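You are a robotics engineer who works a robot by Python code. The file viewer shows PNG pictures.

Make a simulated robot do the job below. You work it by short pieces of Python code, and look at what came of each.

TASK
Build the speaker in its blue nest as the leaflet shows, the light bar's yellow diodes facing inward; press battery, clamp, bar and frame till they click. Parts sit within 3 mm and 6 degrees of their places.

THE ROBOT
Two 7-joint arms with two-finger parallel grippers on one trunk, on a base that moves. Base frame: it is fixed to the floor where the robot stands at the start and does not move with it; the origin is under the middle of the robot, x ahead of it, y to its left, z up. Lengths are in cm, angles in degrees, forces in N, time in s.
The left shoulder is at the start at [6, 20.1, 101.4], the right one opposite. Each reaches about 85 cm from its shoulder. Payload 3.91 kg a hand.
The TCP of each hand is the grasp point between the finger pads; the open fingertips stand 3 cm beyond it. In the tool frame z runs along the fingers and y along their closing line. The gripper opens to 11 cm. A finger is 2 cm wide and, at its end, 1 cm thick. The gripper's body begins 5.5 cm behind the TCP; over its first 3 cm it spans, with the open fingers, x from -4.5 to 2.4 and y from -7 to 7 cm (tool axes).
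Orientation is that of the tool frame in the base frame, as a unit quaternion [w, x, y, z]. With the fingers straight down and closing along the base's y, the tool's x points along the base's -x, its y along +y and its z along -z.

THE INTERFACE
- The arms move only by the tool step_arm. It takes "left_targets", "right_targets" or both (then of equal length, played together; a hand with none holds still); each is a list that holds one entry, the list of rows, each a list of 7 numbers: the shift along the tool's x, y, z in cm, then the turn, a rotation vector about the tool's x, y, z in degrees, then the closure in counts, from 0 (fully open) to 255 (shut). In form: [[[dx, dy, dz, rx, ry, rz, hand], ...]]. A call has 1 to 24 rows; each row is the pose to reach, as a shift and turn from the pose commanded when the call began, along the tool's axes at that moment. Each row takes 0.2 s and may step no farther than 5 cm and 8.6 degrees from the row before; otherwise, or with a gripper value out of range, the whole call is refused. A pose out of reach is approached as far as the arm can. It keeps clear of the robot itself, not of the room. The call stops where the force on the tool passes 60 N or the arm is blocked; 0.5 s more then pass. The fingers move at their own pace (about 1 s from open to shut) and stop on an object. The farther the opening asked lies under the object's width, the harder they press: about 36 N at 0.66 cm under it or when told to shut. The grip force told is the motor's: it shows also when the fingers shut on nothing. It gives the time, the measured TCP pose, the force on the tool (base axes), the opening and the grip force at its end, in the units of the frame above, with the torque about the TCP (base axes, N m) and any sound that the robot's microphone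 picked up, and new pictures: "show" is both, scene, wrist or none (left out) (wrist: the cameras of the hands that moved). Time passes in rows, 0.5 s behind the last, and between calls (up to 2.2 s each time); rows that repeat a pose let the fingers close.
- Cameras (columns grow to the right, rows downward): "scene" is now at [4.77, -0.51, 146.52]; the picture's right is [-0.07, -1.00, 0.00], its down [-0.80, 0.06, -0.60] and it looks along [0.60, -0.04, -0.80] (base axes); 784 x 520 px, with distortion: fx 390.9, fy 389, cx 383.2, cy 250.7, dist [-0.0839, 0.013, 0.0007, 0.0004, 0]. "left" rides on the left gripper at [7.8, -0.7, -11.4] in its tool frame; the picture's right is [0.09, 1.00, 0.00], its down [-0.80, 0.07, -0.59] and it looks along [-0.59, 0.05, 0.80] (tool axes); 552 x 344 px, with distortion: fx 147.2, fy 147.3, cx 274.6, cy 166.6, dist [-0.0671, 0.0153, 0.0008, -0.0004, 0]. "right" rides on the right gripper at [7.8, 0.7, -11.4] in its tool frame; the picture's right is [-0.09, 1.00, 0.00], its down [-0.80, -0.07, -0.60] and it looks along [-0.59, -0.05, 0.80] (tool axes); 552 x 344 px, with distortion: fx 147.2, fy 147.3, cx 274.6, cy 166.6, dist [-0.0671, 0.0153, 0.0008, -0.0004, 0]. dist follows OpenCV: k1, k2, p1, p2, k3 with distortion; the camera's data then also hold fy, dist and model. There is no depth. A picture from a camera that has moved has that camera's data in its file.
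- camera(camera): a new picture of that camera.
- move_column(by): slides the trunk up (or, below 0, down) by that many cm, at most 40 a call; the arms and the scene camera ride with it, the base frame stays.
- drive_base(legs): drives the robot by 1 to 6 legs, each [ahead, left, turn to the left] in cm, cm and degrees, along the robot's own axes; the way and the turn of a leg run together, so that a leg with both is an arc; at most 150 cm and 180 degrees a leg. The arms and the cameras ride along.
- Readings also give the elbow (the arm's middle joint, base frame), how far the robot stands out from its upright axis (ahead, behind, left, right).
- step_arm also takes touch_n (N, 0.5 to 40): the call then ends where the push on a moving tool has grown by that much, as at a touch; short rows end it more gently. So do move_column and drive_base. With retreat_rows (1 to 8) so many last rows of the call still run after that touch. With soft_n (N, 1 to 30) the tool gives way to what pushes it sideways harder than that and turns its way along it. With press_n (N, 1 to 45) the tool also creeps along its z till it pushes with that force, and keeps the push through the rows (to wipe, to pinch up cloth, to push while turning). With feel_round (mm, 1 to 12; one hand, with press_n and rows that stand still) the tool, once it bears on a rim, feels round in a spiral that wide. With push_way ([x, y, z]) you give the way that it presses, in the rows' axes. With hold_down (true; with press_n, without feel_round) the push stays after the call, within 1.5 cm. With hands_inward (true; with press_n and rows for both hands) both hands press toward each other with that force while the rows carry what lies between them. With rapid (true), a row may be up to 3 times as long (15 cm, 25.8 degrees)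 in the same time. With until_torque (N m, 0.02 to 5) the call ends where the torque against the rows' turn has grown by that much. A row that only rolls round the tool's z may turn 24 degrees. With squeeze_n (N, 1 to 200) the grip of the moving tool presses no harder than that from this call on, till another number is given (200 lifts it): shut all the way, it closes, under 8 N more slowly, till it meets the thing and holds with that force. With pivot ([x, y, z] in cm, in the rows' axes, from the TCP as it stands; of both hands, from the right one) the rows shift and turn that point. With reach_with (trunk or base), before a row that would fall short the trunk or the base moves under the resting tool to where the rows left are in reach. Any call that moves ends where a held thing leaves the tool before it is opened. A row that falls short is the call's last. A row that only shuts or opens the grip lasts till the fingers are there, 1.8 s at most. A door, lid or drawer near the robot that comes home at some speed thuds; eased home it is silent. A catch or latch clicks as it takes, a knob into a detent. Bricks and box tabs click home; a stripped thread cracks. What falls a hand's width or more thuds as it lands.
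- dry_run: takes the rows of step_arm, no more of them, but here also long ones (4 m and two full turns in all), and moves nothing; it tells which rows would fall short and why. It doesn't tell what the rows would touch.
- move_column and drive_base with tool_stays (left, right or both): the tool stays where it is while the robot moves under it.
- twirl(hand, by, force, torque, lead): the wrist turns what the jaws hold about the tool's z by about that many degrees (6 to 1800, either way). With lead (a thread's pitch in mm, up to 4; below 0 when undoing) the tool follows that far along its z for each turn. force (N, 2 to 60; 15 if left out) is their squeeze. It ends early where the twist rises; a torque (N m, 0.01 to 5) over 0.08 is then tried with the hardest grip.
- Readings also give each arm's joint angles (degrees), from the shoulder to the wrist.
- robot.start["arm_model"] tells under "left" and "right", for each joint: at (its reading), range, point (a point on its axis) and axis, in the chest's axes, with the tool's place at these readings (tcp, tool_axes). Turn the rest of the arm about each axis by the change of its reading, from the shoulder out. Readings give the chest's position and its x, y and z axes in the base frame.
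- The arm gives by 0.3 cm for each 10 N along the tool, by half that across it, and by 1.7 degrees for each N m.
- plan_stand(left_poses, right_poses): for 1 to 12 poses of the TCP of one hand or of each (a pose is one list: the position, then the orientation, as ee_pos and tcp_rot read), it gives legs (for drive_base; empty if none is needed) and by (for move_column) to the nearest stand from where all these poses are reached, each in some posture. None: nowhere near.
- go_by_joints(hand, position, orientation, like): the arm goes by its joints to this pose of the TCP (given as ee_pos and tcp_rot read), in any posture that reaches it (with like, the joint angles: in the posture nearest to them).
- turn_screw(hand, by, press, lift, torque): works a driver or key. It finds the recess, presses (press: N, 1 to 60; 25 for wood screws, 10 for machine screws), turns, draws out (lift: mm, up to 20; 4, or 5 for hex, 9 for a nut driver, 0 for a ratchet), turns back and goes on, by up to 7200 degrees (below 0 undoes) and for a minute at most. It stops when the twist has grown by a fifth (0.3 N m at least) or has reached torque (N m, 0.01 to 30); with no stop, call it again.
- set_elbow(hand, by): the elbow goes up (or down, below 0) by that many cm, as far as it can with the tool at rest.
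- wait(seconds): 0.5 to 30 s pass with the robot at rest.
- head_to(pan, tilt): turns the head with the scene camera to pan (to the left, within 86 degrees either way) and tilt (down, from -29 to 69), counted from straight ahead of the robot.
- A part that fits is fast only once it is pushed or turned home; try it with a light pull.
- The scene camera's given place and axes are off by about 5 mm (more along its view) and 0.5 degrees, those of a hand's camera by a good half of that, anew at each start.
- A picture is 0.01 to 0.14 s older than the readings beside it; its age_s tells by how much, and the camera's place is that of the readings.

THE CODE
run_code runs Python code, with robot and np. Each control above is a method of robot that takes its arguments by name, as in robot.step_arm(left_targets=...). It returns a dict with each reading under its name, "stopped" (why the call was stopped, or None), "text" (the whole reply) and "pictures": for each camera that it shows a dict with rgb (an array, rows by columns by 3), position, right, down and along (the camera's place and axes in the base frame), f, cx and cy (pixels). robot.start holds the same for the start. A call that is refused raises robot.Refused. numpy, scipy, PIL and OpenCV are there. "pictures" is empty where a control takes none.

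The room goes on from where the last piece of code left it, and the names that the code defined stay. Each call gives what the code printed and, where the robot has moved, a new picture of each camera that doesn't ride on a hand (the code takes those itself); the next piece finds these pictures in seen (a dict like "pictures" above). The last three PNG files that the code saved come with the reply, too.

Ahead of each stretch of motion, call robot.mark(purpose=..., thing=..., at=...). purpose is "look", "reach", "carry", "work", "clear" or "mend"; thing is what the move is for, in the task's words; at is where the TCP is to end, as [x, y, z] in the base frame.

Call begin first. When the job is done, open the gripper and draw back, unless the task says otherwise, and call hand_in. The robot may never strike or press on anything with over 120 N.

Request:
begin()

```text
The code runs in /workdir/runs/start0.
time: 0.0
left_ee_pos: [38.73, 22.01, 111.49]
left_tcp_rot: [0.0, 0.0, 1.0, -0.001]
left_wrist_force: [-0.3, 0.2, 0.9]
left_wrist_torque: [-0.01, -0.04, 0.01]
left_opening: 11.0
left_grasp_force: 0.0
left_joint angles: [-14.0, 4.8, 1.1, 93.0, -19.4, 87.8, 16.8]
left_elbow: [8.65, 31.07, 133.21]
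right_ee_pos: [36.13, -10.27, 113.39]
right_tcp_rot: [-0.001, 0.0, 1.0, 0.0]
right_wrist_force: [0.7, -0.1, -0.7]
right_wrist_torque: [0.02, -0.02, 0.01]
right_opening: 10.99
right_grasp_force: 0.0
right_joint angles: [-26.0, 10.2, 9.6, 91.2, -17.9, 90.8, 37.3]
right_elbow: [11.33, -29.17, 133.47]
trunk travel left (down, up): [-45.8, 13.2]
robot x, y, heading: [-0.17, -0.05, -0.4]
stands out: [43.4, 28.7, 38.1, 36.6]
chest position: [0.14, 0.01, 101.26]
chest axes: [[1.0, 0.0, -0.0013], [0.0, 1.0, -0.0002], [0.0013, 0.0002, 1.0]]
head pan, tilt: [-4.1, 53.2]
at 0 s; pictures: scene
```

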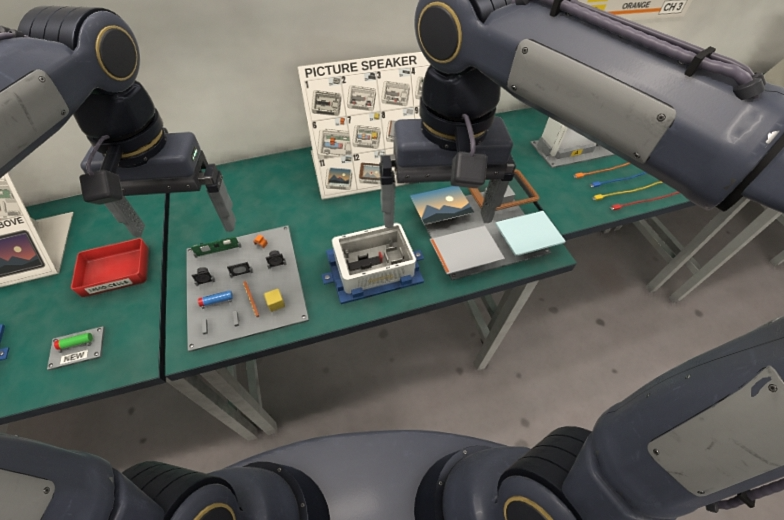

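```python
import cv2, os
from PIL import Image
print(robot.start.keys())
print(robot.start['text'])
print(robot.start['arm_model'])
P={}
for c in ['scene','left','right']:
    r=robot.camera(camera=c)
    P[c]=r['pictures'][c]
    print({k:v for k,v in P[c].items() if k!='rgb'})
def save(img,name,s=1,box=None):
    if box is not None:
        img=img[box[1]:box[3],box[0]:box[2]]
    im=cv2.resize(np.ascontiguousarray(img),None,fx=s,fy=s,interpolation=cv2.INTER_CUBIC)
    Image.fromarray(im).save(name)
save(P['scene']['rgb'],'a.png',4,(280,40,600,320))
save(P['left']['rgb'],'l.png',2.5)
save(P['right']['rgb'],'r.png',2.5)
```

```text
dict_keys(['stopped', 'text', 'time', 'left_ee_pos', 'left_tcp_rot', 'left_wrist_force', 'left_wrist_torque', 'left_opening', 'left_grasp_force', 'left_joint angles', 'left_elbow', 'right_ee_pos', 'right_tcp_rot', 'right_wrist_force', 'right_wrist_torque', 'right_opening', 'right_grasp_force', 'right_joint angles', 'right_elbow', 'trunk travel left (down, up)', 'robot x, y, heading', 'stands out', 'chest position', 'chest axes', 'head pan, tilt', 'pictures', 'arm_model'])
time: 0.0
left_ee_pos: [38.73, 22.01, 111.49]
left_tcp_rot: [0.0, 0.0, 1.0, -0.001]
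left_wrist_force: [-0.3, 0.2, 0.9]
left_wrist_torque: [-0.01, -0.04, 0.01]
left_opening: 11.0
left_grasp_force: 0.0
left_joint angles: [-14.0, 4.8, 1.1, 93.0, -19.4, 87.8, 16.8]
left_elbow: [8.65, 31.07, 133.21]
right_ee_pos: [36.13, -10.27, 113.39]
right_tcp_rot: [-0.001, 0.0, 1.0, 0.0]
right_wrist_force: [0.7, -0.1, -0.7]
right_wrist_torque: [0.02, -0.02, 0.01]
right_opening: 10.99
right_grasp_force: 0.0
right_joint angles: [-26.0, 10.2, 9.6, 91.2, -17.9, 90.8, 37.3]
right_elbow: [11.33, -29.17, 133.47]
trunk travel left (down, up): [-45.8, 13.2]
robot x, y, heading: [-0.17, -0.05, -0.4]
stands out: [43.4, 28.7, 38.1, 36.6]
chest position: [0.14, 0.01, 101.26]
chest axes: [[1.0, 0.0, -0.0013], [0.0, 1.0, -0.0002], [0.0013, 0.0002, 1.0]]
head pan, tilt: [-4.1, 53.2]
{'left': {'at': [-13.97, 4.76, 1.12, 92.98, -19.45, 87.78, 16.79], 'range': [[-129.0, 129.0], [-84.0, 118.0], [-147.0, 147.0], [2.0, 152.0], [-164.0, 164.0], [-115.0, 115.0], [-172.0, 172.0]], 'point': [[5.89, 14.6, -15.09], [5.87, 20.12, 0.03], [6.68, 23.39, 9.6], [8.56, 31.02, 31.91], [18.11, 28.14, 31.55], [38.41, 22.02, 30.76], [38.42, 22.02, 23.76]], 'axis': [[-0.0012, 0.3427, 0.9395], [0.2418, 0.9117, -0.3323], [-0.0794, -0.3227, -0.9432], [0.2606, 0.9065, -0.3321], [-0.9568, 0.2886, 0.0369], [0.2888, 0.9574, 0.0007], [-0.002, -0.0001, 1.0]], 'slides': [False, False, False, False, False, False, False], 'tcp': [38.45, 22.02, 10.26], 'tool_axes': [[-1.0, 0.0, -0.002], [0.0, 1.0, 0.0001], [0.002, 0.0001, -1.0]]}, 'right': {'at': [-26.05, 10.16, 9.58, 91.21, -17.87, 90.79, 37.29], 'range': [[-129.0, 129.0], [-84.0, 118.0], [-147.0, 147.0], [2.0, 152.0], [-164.0, 164.0], [-115.0, 115.0], [-172.0, 172.0]], 'point': [[5.89, -14.64, -15.09], [5.87, -20.16, 0.03], [7.47, -22.85, 9.67], [11.19, -29.12, 32.18], [19.13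, -23.07, 32.33], [36.01, -10.22, 32.65], [36.02, -10.22, 25.65]], 'axis': [[0.0012, 0.3431, -0.9393], [-0.4395, 0.8439, 0.3077], [0.1573, -0.265, 0.9514], [-0.5805, 0.7545, 0.3061], [0.7954, 0.6059, 0.015], [-0.606, 0.7955, -0.0007], [0.0014, 0.0002, -1.0]], 'slides': [False, False, False, False, False, False, False], 'tcp': [36.04, -10.21, 12.15], 'tool_axes': [[-1.0, 0.0, -0.0014], [0.0, 1.0, 0.0002], [0.0014, 0.0002, -1.0]]}}
{'position': array([  4.77,  -0.51, 146.52]), 'right': array([-7.150e-02, -9.974e-01,  3.000e-04]), 'down': array([-0.7994,  0.0571, -0.5981]), 'along': array([ 0.5966, -0.043 , -0.8014]), 'f': 390.9, 'cx': 383.2, 'cy': 250.7, 'fy': 389.0, 'dist': array([-0.0839,  0.013 ,  0.0007,  0.0004,  0.    ]), 'model': 'radial', 'age_s': 0.021}
{'position': array([ 30.9 ,  21.33, 122.86]), 'right': array([-8.850e-02,  9.961e-01, -3.000e-04]), 'down': array([0.8014, 0.0713, 0.5938]), 'along': array([ 0.5916,  0.0524, -0.8045]), 'f': 147.2, 'cx': 274.6, 'cy': 166.6, 'fy': 147.3, 'dist': array([-0.0671,  0.0153,  0.0008, -0.0004,  0.    ]), 'model': 'radial', 'age_s': 0.053}
{'position': array([ 28.4 ,  -9.59, 124.59]), 'right': array([ 8.750e-02,  9.961e-01, -6.000e-04]), 'down': array([ 0.8015, -0.0701,  0.5939]), 'along': array([ 0.5915, -0.0525, -0.8046]), 'f': 147.2, 'cx': 274.6, 'cy': 166.6, 'fy': 147.3, 'dist': array([-0.0671,  0.0153,  0.0008, -0.0004,  0.    ]), 'model': 'radial', 'age_s': 0.052}
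at 0 s; pictures: a.png, l.png, r.png
```

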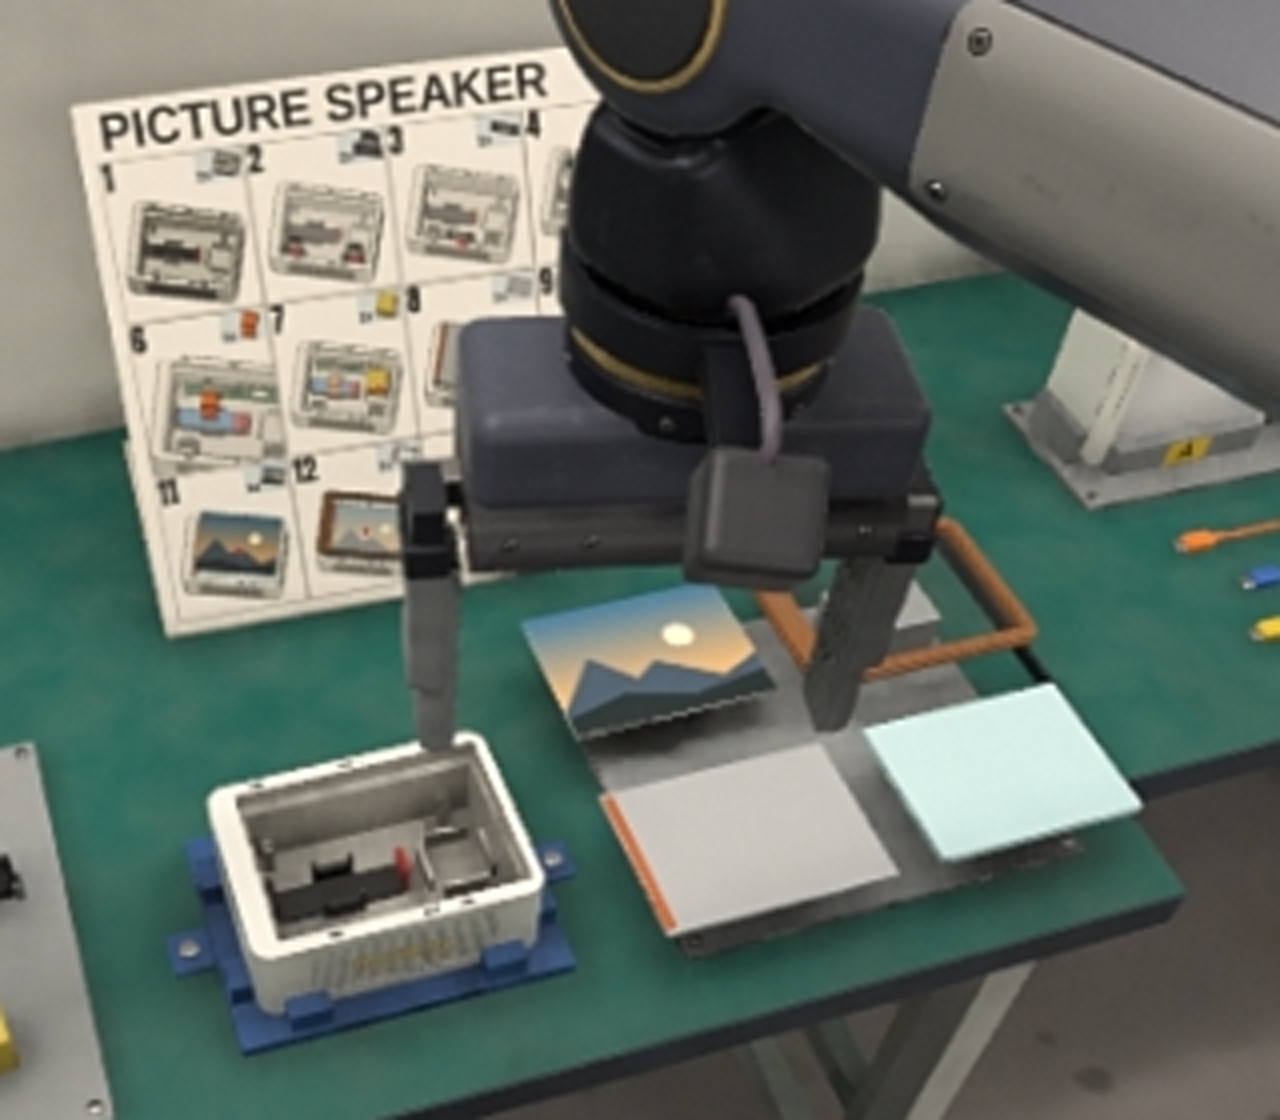

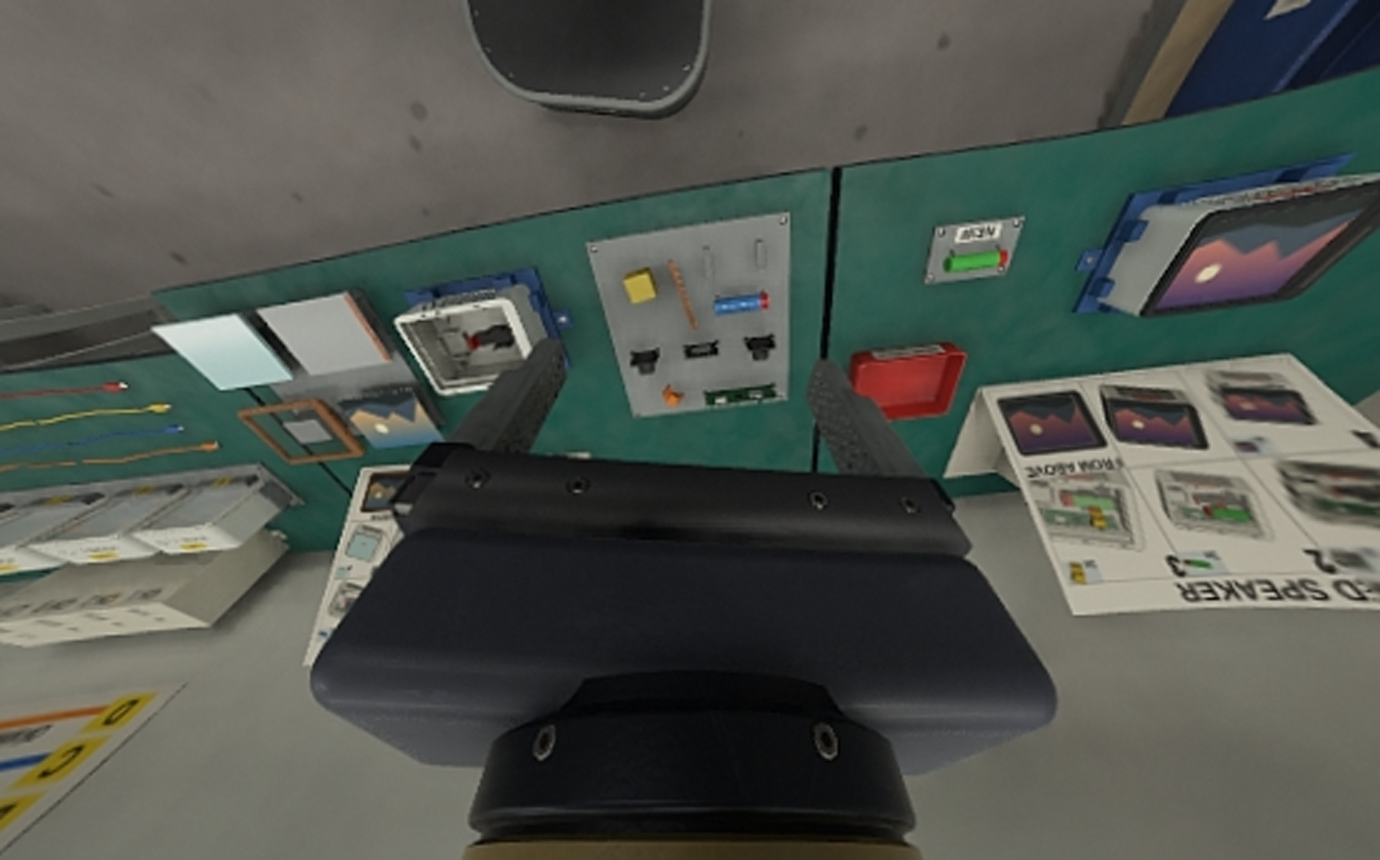

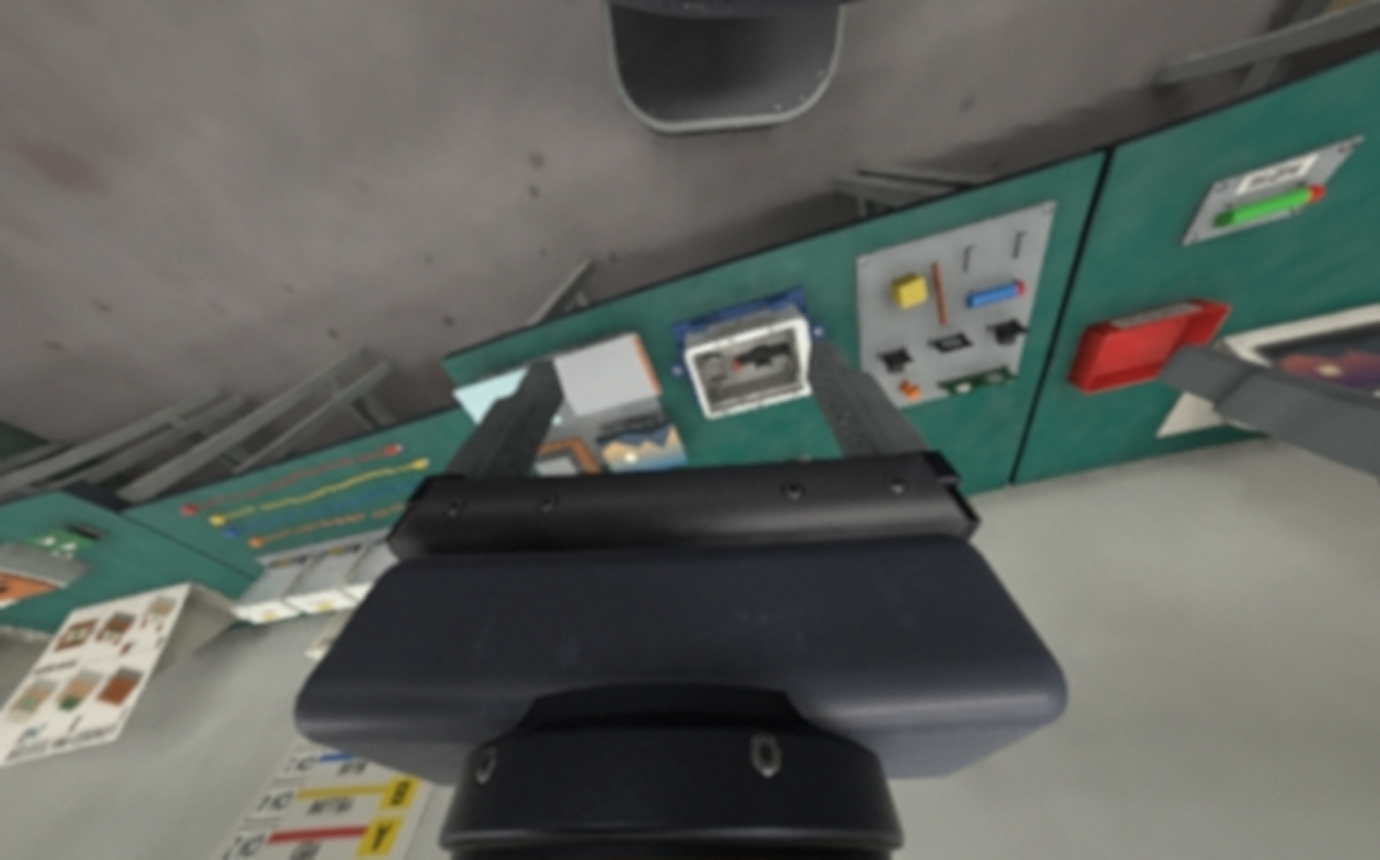

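```python
from scipy.spatial.transform import Rotation as Rot, Slerp
from scipy.optimize import least_squares
np.set_printoptions(precision=3,suppress=True,linewidth=160)
def Kof(p): return np.array([[p['f'],0,p['cx']],[0,p['fy'],p['cy']],[0,0,1.]])
def Rof(p):
    M=np.array([p['right'],p['down'],p['along']],float)
    U,_,Vt=np.linalg.svd(M); return U@Vt
def ray(p,uv):
    uv=np.array(uv,float).reshape(-1,1,2)
    n=cv2.undistortPointsIter(uv,Kof(p),np.array(p['dist'],float),None,None,(cv2.TERM_CRITERIA_COUNT|cv2.TERM_CRITERIA_EPS,100,1e-9)).reshape(-1,2)
    d=np.c_[n,np.ones(len(n))]@Rof(p)
    return d/np.linalg.norm(d,axis=1,keepdims=True)
def proj(p,X):
    X=np.array(X,float).reshape(-1,3)
    c=(X-p['position'])@Rof(p).T
    x=c[:,0]/c[:,2]; y=c[:,1]/c[:,2]; r2=x*x+y*y
    k1,k2,p1,p2,k3=p['dist']
    g=1+k1*r2+k2*r2**2+k3*r2**3
    xd=x*g+2*p1*x*y+p2*(r2+2*x*x); yd=y*g+p1*(r2+2*y*y)+2*p2*x*y
    return np.c_[xd*p['f']+p['cx'],yd*p['fy']+p['cy']]
def onz(p,uv,z):
    d=ray(p,uv); t=(z-p['position'][2])/d[:,2]
    return p['position']+d*t[:,None]
def tri(obs):
    A=np.zeros((3,3));b=np.zeros(3)
    for p,uv in obs:
        d=ray(p,uv)[0]; M=np.eye(3)-np.outer(d,d); A+=M; b+=M@p['position']
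    X=np.linalg.solve(A,b)
    return X,[ (proj(p,X)[0]-uv).round(1).tolist() for p,uv in obs]
def snap(c,n=6):
    ps=[robot.camera(camera=c)['pictures'][c] for i in range(n)]
    p=dict(ps[-1]); p['rgb']=np.clip(np.mean([q['rgb'].astype(float) for q in ps],0)+.5,0,255).astype(np.uint8)
    p['sd']=np.std([q['rgb'].astype(float) for q in ps],0).mean()
    return p
S0=snap('scene');L0=snap('left');R0=snap('right')
print(S0['sd'],L0['sd'],R0['sd'])
def z2(u,v,s=2.5,o=(0,0)): return np.array([(u+.5)/s-.5+o[0],(v+.5)/s-.5+o[1]])
print(tri([(S0,(192,345)),(L0,z2(783,220)),(R0,z2(1047,209))]))
print(tri([(S0,(303.5,316.5)),(L0,z2(594,249)),(R0,z2(864,262))]))
save(S0['rgb'],'a.png',8,(170,210,330,360))
save(S0['rgb'],'b.png',10,(315,210,435,310))
save(L0['rgb'][::-1,::-1],'c.png',10,(220,165,330,270))
print(robot.camera(camera='scene')['text'])
```

```text
0.6760517723173112 2.7860395767096042 4.694435156524726
(array([36.269, 33.049, 77.13 ]), [[4.4, 0.7], [1.4, 0.9], [1.9, -0.6]])
(array([41.02 , 11.726, 77.647]), [[4.2, -0.3], [1.2, 0.2], [1.8, -0.3]])
taken
at 0 s; pictures: a.png, b.png, c.png
```

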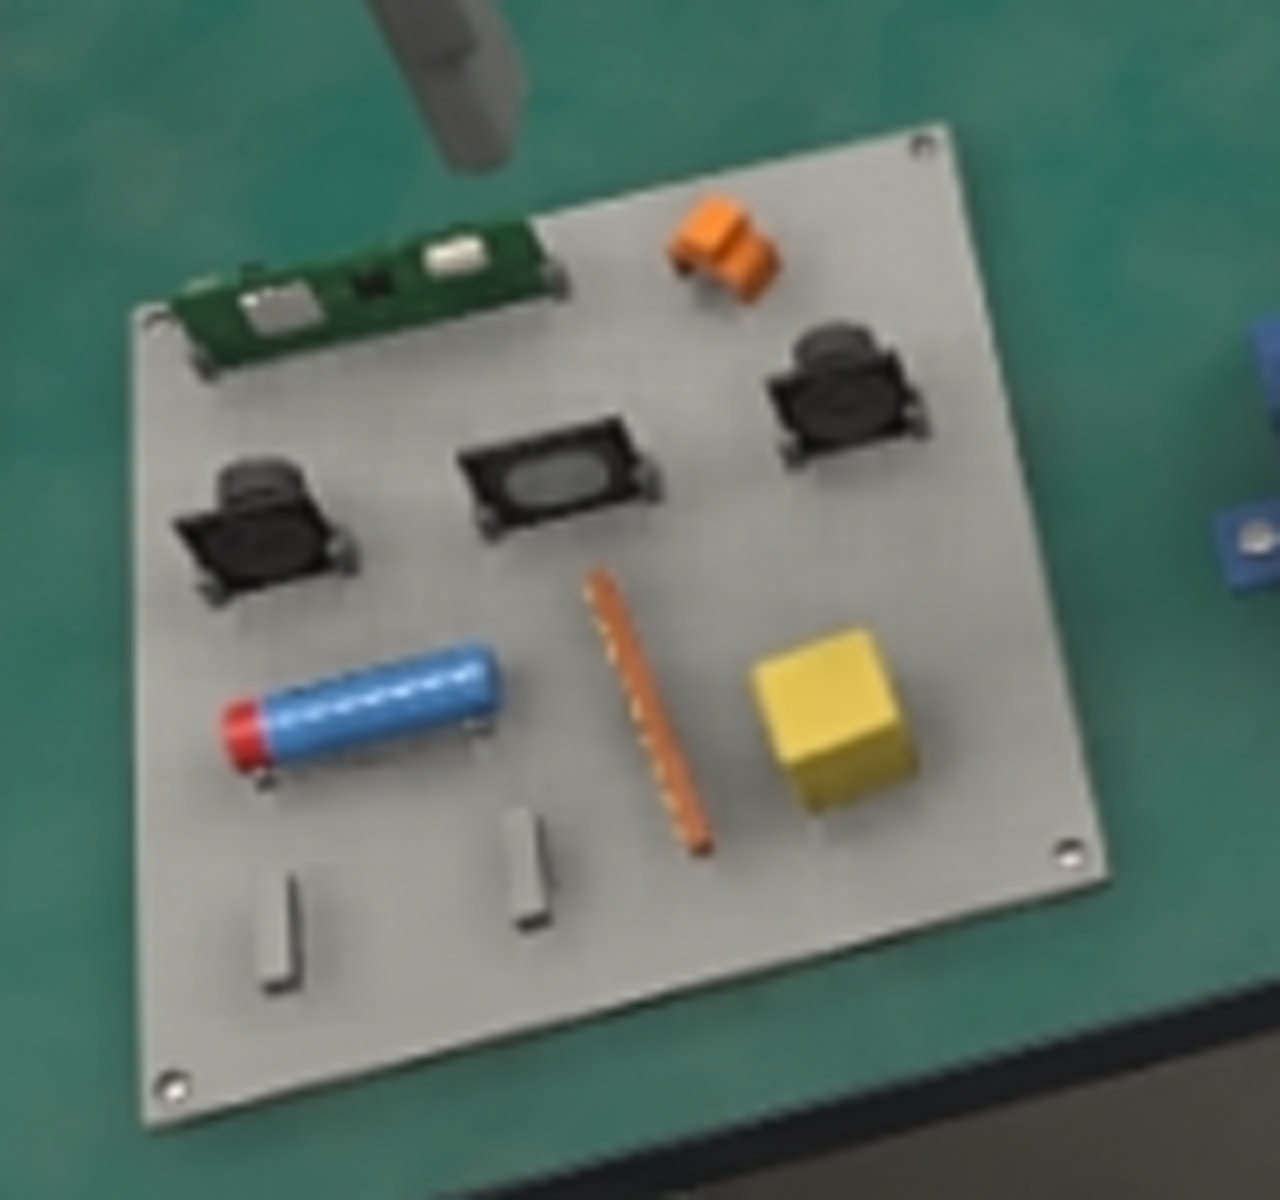

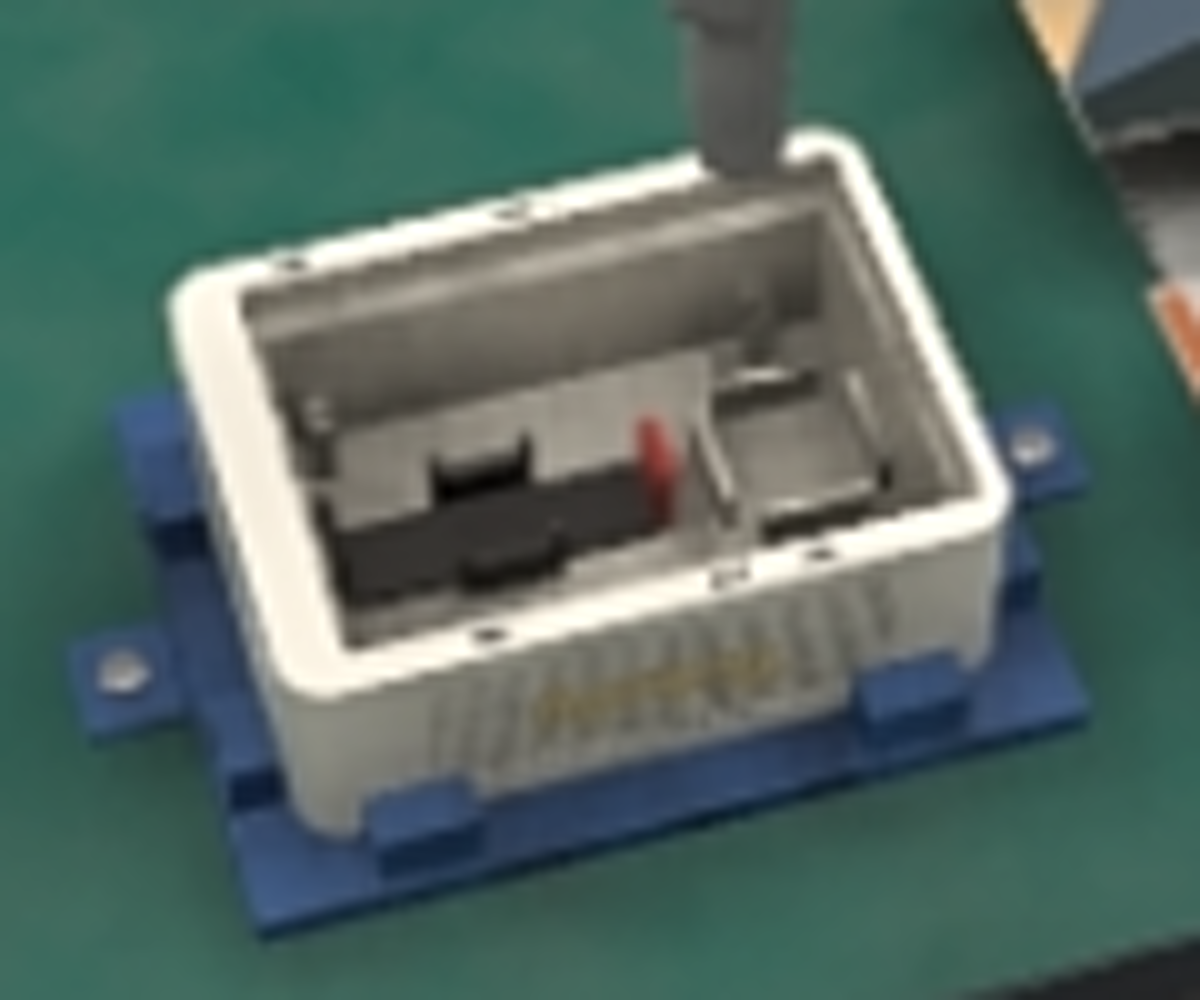

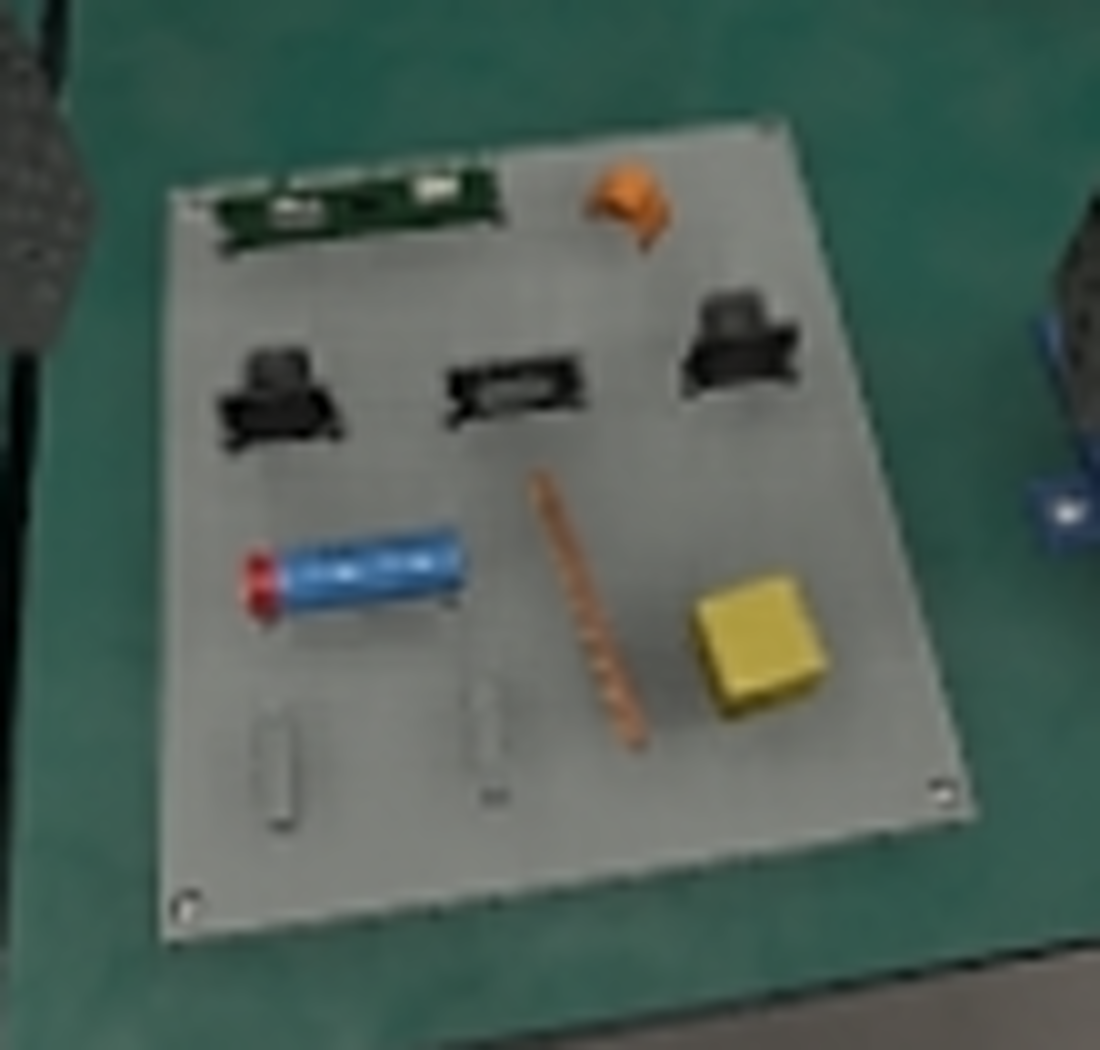

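```python
for n,uv,z in [('edgeL',(166,376),76.5),('edgeR',(575,262),76.5),('tray',[(188,350),(309,320),(288,225),(186,249)],77),('nest screws',[(327,277),(418,254)],77),('rim',[(332,238),(345,280),(417,262),(400,222)],83),('leaf',[(322,199),(410,184)],76.5),('refl',[(430,239),(448,273),(504,259),(485,226)],80),('guide',[(496,222),(516,255),(566,242),(543,211)],80),('pic',[(410,196),(425,225),(474,212),(458,184)],80),('frame',[(539,198),(485,211),(517,170)],80),('legs',[(268,432),(482,368)],0)]:
    print(n,onz(S0,uv,z).round(1).tolist())
print('base front',onz(L0,[z2(600,112),z2(520,100),z2(690,100)],20), tri([(L0,z2(590,112)),(R0,z2(735,130))]))
save(S0['rgb'],'a.png',9,(292,48,432,205))
save(S0['rgb'],'b.png',8,(400,160,580,290))
```

```text
edgeL [[30.7, 38.0, 76.5]]
edgeR [[50.7, -46.7, 76.5]]
tray [[35.5, 34.6, 77.0], [40.5, 11.6, 77.0], [65.7, 17.5, 77.0], [60.2, 40.5, 77.0]]
nest screws [[50.4, 8.1, 77.0], [55.1, -11.8, 77.0]]
rim [[56.1, 6.5, 83.0], [45.5, 3.9, 83.0], [48.8, -10.4, 83.0], [59.5, -8.1, 83.0]]
leaf [[74.1, 9.8, 76.5], [77.9, -12.7, 76.5]]
refl [[56.7, -14.5, 80.0], [47.7, -16.9, 80.0], [50.3, -29.3, 80.0], [59.6, -27.4, 80.0]]
guide [[60.6, -30.1, 80.0], [51.1, -32.2, 80.0], [53.8, -44.4, 80.0], [63.2, -42.1, 80.0]]
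pic [[70.1, -11.6, 80.0], [60.8, -13.9, 80.0], [64.0, -25.8, 80.0], [73.4, -23.8, 80.0]]
frame [[67.5, -42.5, 80.0], [64.1, -28.4, 80.0], [77.6, -40.0, 80.0]]
legs [[36.6, 38.0, 0.0], [54.6, -42.3, 0.0]]
base front [[ 24.42    1.329  20.   ]
 [ 23.465 -16.212  20.   ]
 [ 20.667  21.025  20.   ]] (array([24.927,  0.854, 28.035]), [[0.0, -0.4], [-0.0, 0.3]])
at 0 s; pictures: a.png, b.png
```

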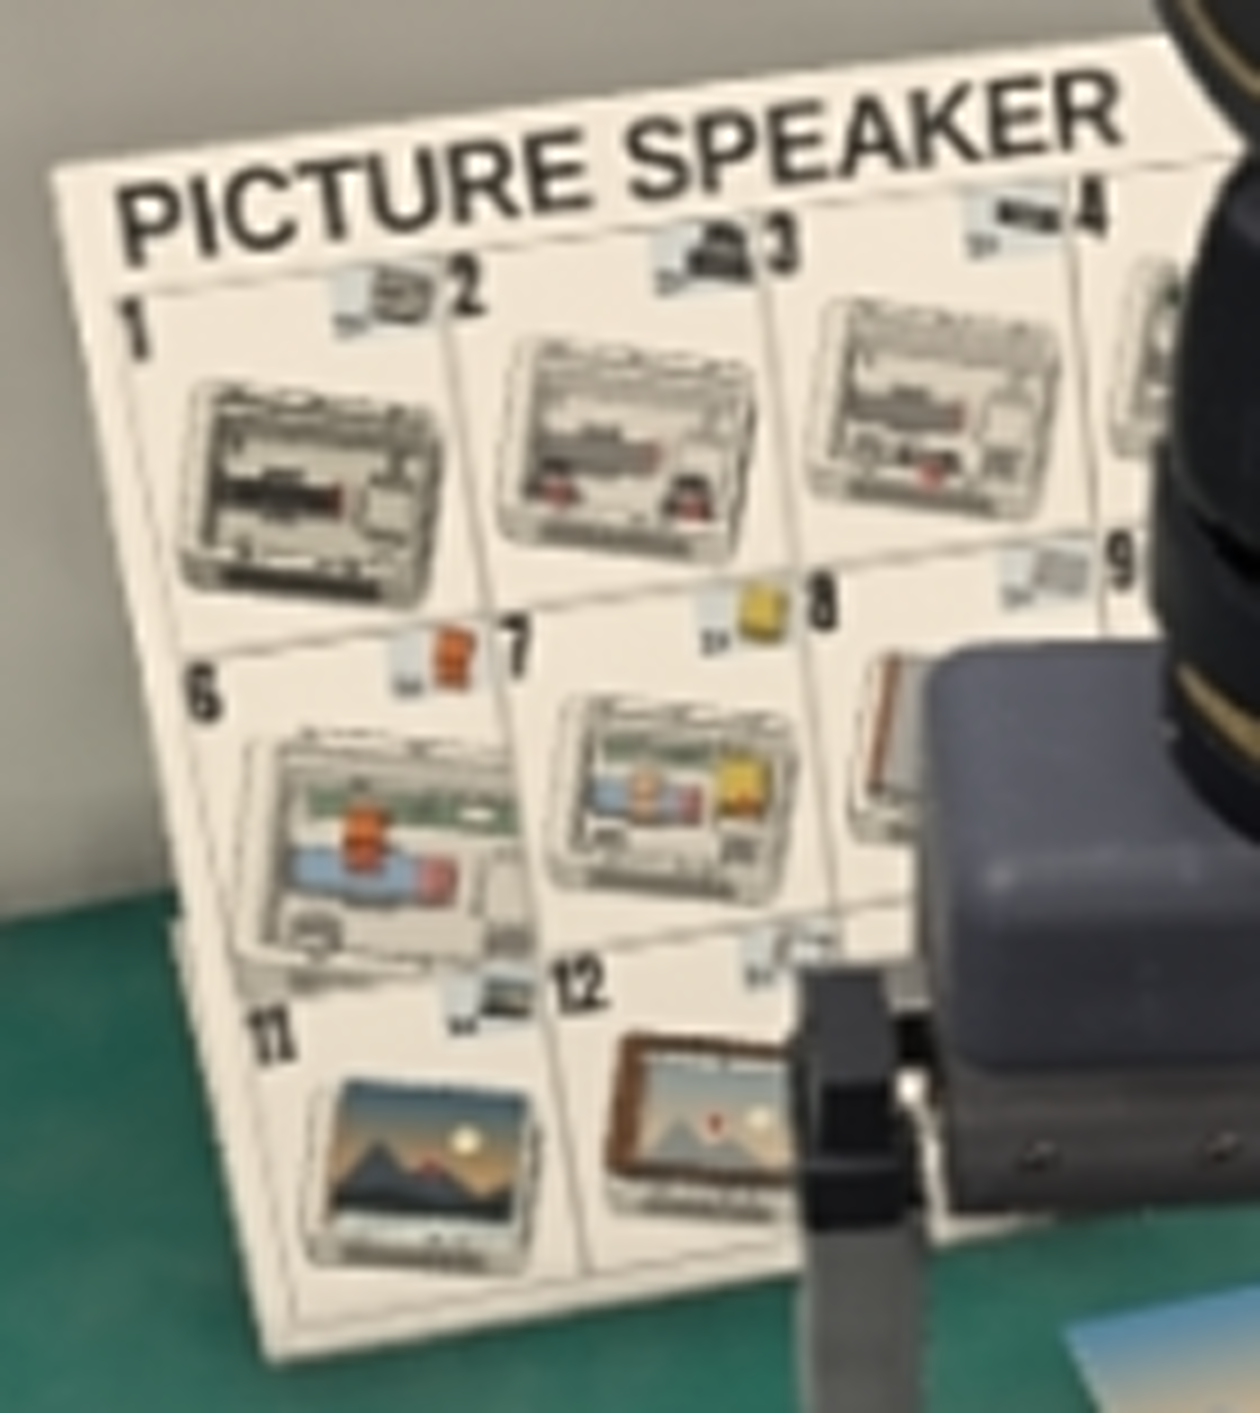

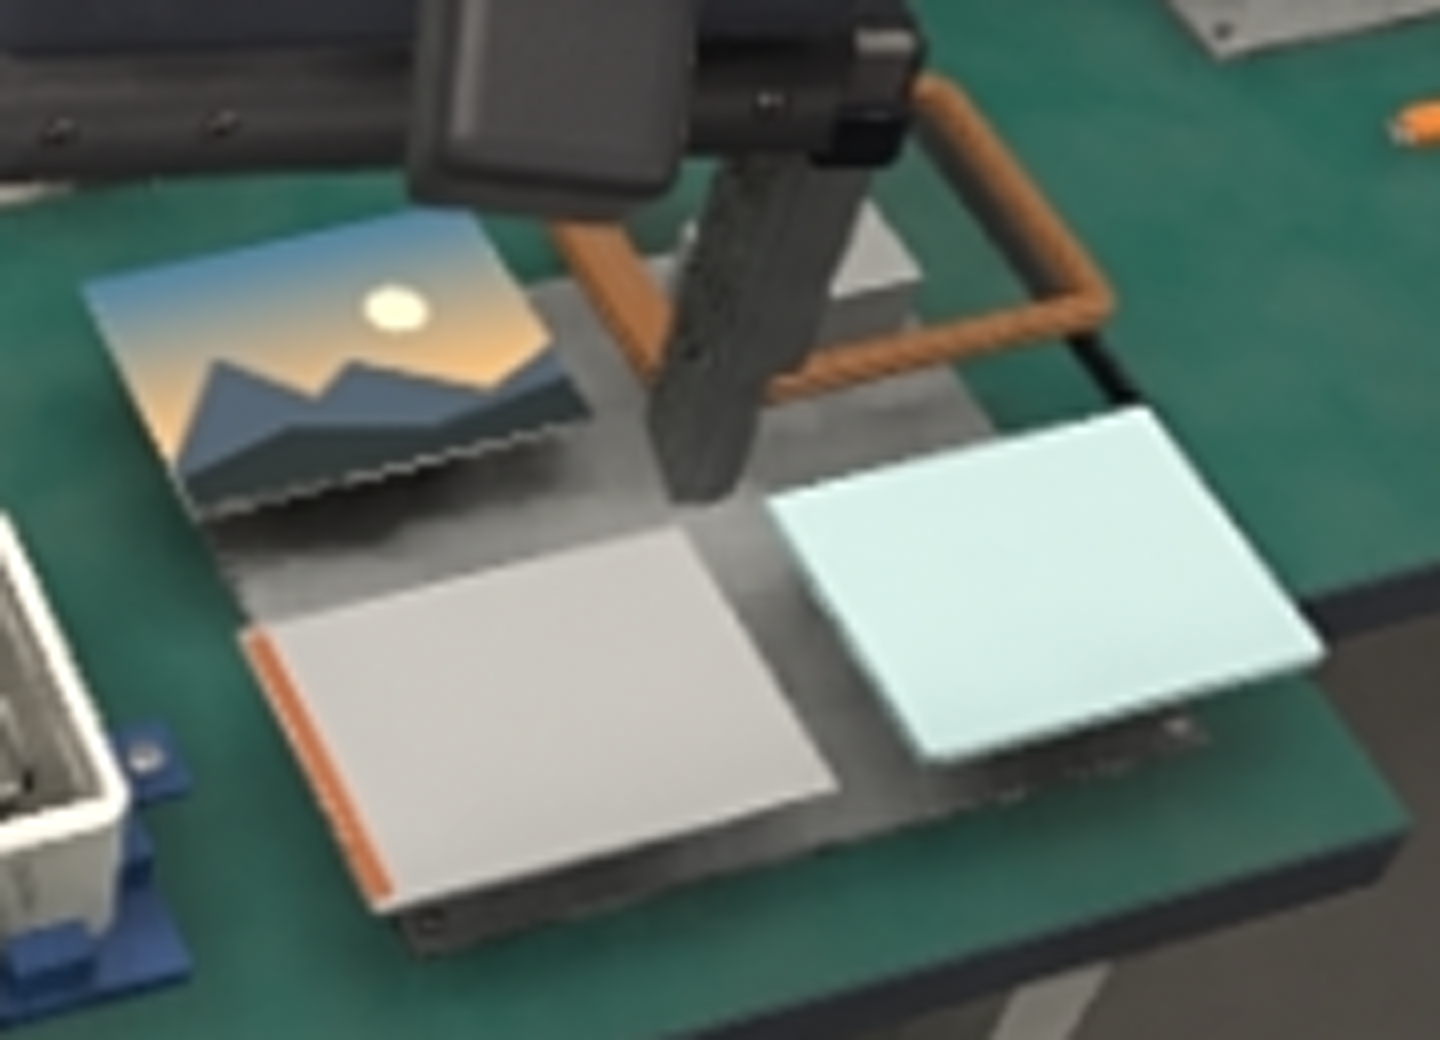

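```python
ST=robot.start
def upd(r):
    global ST
    ST=r; return r
def q2R(q): return Rot.from_quat([q[1],q[2],q[3],q[0]]).as_matrix()
def R2q(R):
    q=Rot.from_matrix(R).as_quat(); return [q[3],q[0],q[1],q[2]]
def pose(h,st=None):
    st=st or ST
    return np.array(st[h+'_ee_pos'],float),q2R(st[h+'_tcp_rot'])
for p in (S0,L0,R0): p['st']=robot.start
S0['cam']='scene';L0['cam']='left';R0['cam']='right'
_snap=snap
def snap(c,n=8):
    p=_snap(c,n); p['st']=ST; p['cam']=c; return p
robot.mark(purpose='reach',thing='speaker nest and parts trays',at=[43.8,20.6,96.5])
r=upd(robot.drive_base(legs=[[10.0,-10.9,13.3]]))
print(r['text'])
S1=snap('scene');L1=snap('left');R1=snap('right')
r=upd(robot.move_column(by=-15))
print(r['text'])
S2=snap('scene');L2=snap('left');R2=snap('right')
save(L2['rgb'][::-1,::-1],'l.png',2.5)
save(R2['rgb'][::-1,::-1],'r.png',2.5)
```

```text
time: 1.7
left_ee_pos: [44.09, 20.7, 111.51]
left_tcp_rot: [-0.001, -0.112, 0.994, 0.0]
left_wrist_force: [-0.4, -0.5, 0.3]
left_wrist_torque: [-0.01, -0.03, 0.02]
left_opening: 11.0
left_grasp_force: 0.0
left_joint angles: [-13.9, 4.8, 1.1, 92.9, -19.4, 87.9, 16.7]
left_elbow: [13.22, 22.8, 133.24]
right_ee_pos: [48.81, -11.32, 113.36]
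right_tcp_rot: [-0.002, -0.112, 0.994, 0.0]
right_wrist_force: [0.9, 0.1, -0.4]
right_wrist_torque: [-0.02, 0.02, 0.01]
right_opening: 10.99
right_grasp_force: 0.0
right_joint angles: [-26.1, 10.2, 9.6, 91.2, -17.9, 90.8, 37.3]
right_elbow: [28.63, -35.06, 133.36]
trunk travel left (down, up): [-45.8, 13.2]
robot x, y, heading: [11.21, -9.26, 12.7]
stands out: [43.5, 28.7, 38.0, 36.6]
chest position: [11.33, -9.26, 101.3]
chest axes: [[0.975, 0.2223, -0.0015], [-0.2223, 0.975, 0.0], [0.0014, 0.0004, 1.0]]
head pan, tilt: [-4.1, 53.2]
time: 4.1
left_ee_pos: [43.95, 20.73, 96.56]
left_tcp_rot: [-0.001, -0.112, 0.994, 0.0]
left_wrist_force: [0.2, -0.2, -0.1]
left_wrist_torque: [0.01, 0.01, -0.03]
left_opening: 11.0
left_grasp_force: 0.0
left_joint angles: [-13.9, 4.8, 1.1, 92.8, -19.4, 87.9, 16.7]
left_elbow: [12.93, 22.73, 118.5]
right_ee_pos: [48.79, -11.33, 98.44]
right_tcp_rot: [-0.001, -0.111, 0.994, 0.0]
right_wrist_force: [0.4, 0.5, -0.5]
right_wrist_torque: [0.02, 0.0, 0.0]
right_opening: 10.99
right_grasp_force: 0.0
right_joint angles: [-26.3, 10.3, 9.4, 91.0, -17.8, 90.9, 37.3]
right_elbow: [28.96, -35.31, 118.25]
trunk travel left (down, up): [-30.8, 28.2]
robot x, y, heading: [11.2, -9.26, 12.7]
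stands out: [43.4, 28.7, 38.1, 36.6]
chest position: [11.23, -9.35, 86.42]
chest axes: [[0.975, 0.2221, -0.0012], [-0.2222, 0.975, -0.0002], [0.0011, 0.0005, 1.0]]
head pan, tilt: [-4.1, 53.2]
at 4 s; pictures: scene, l.png, r.png
```

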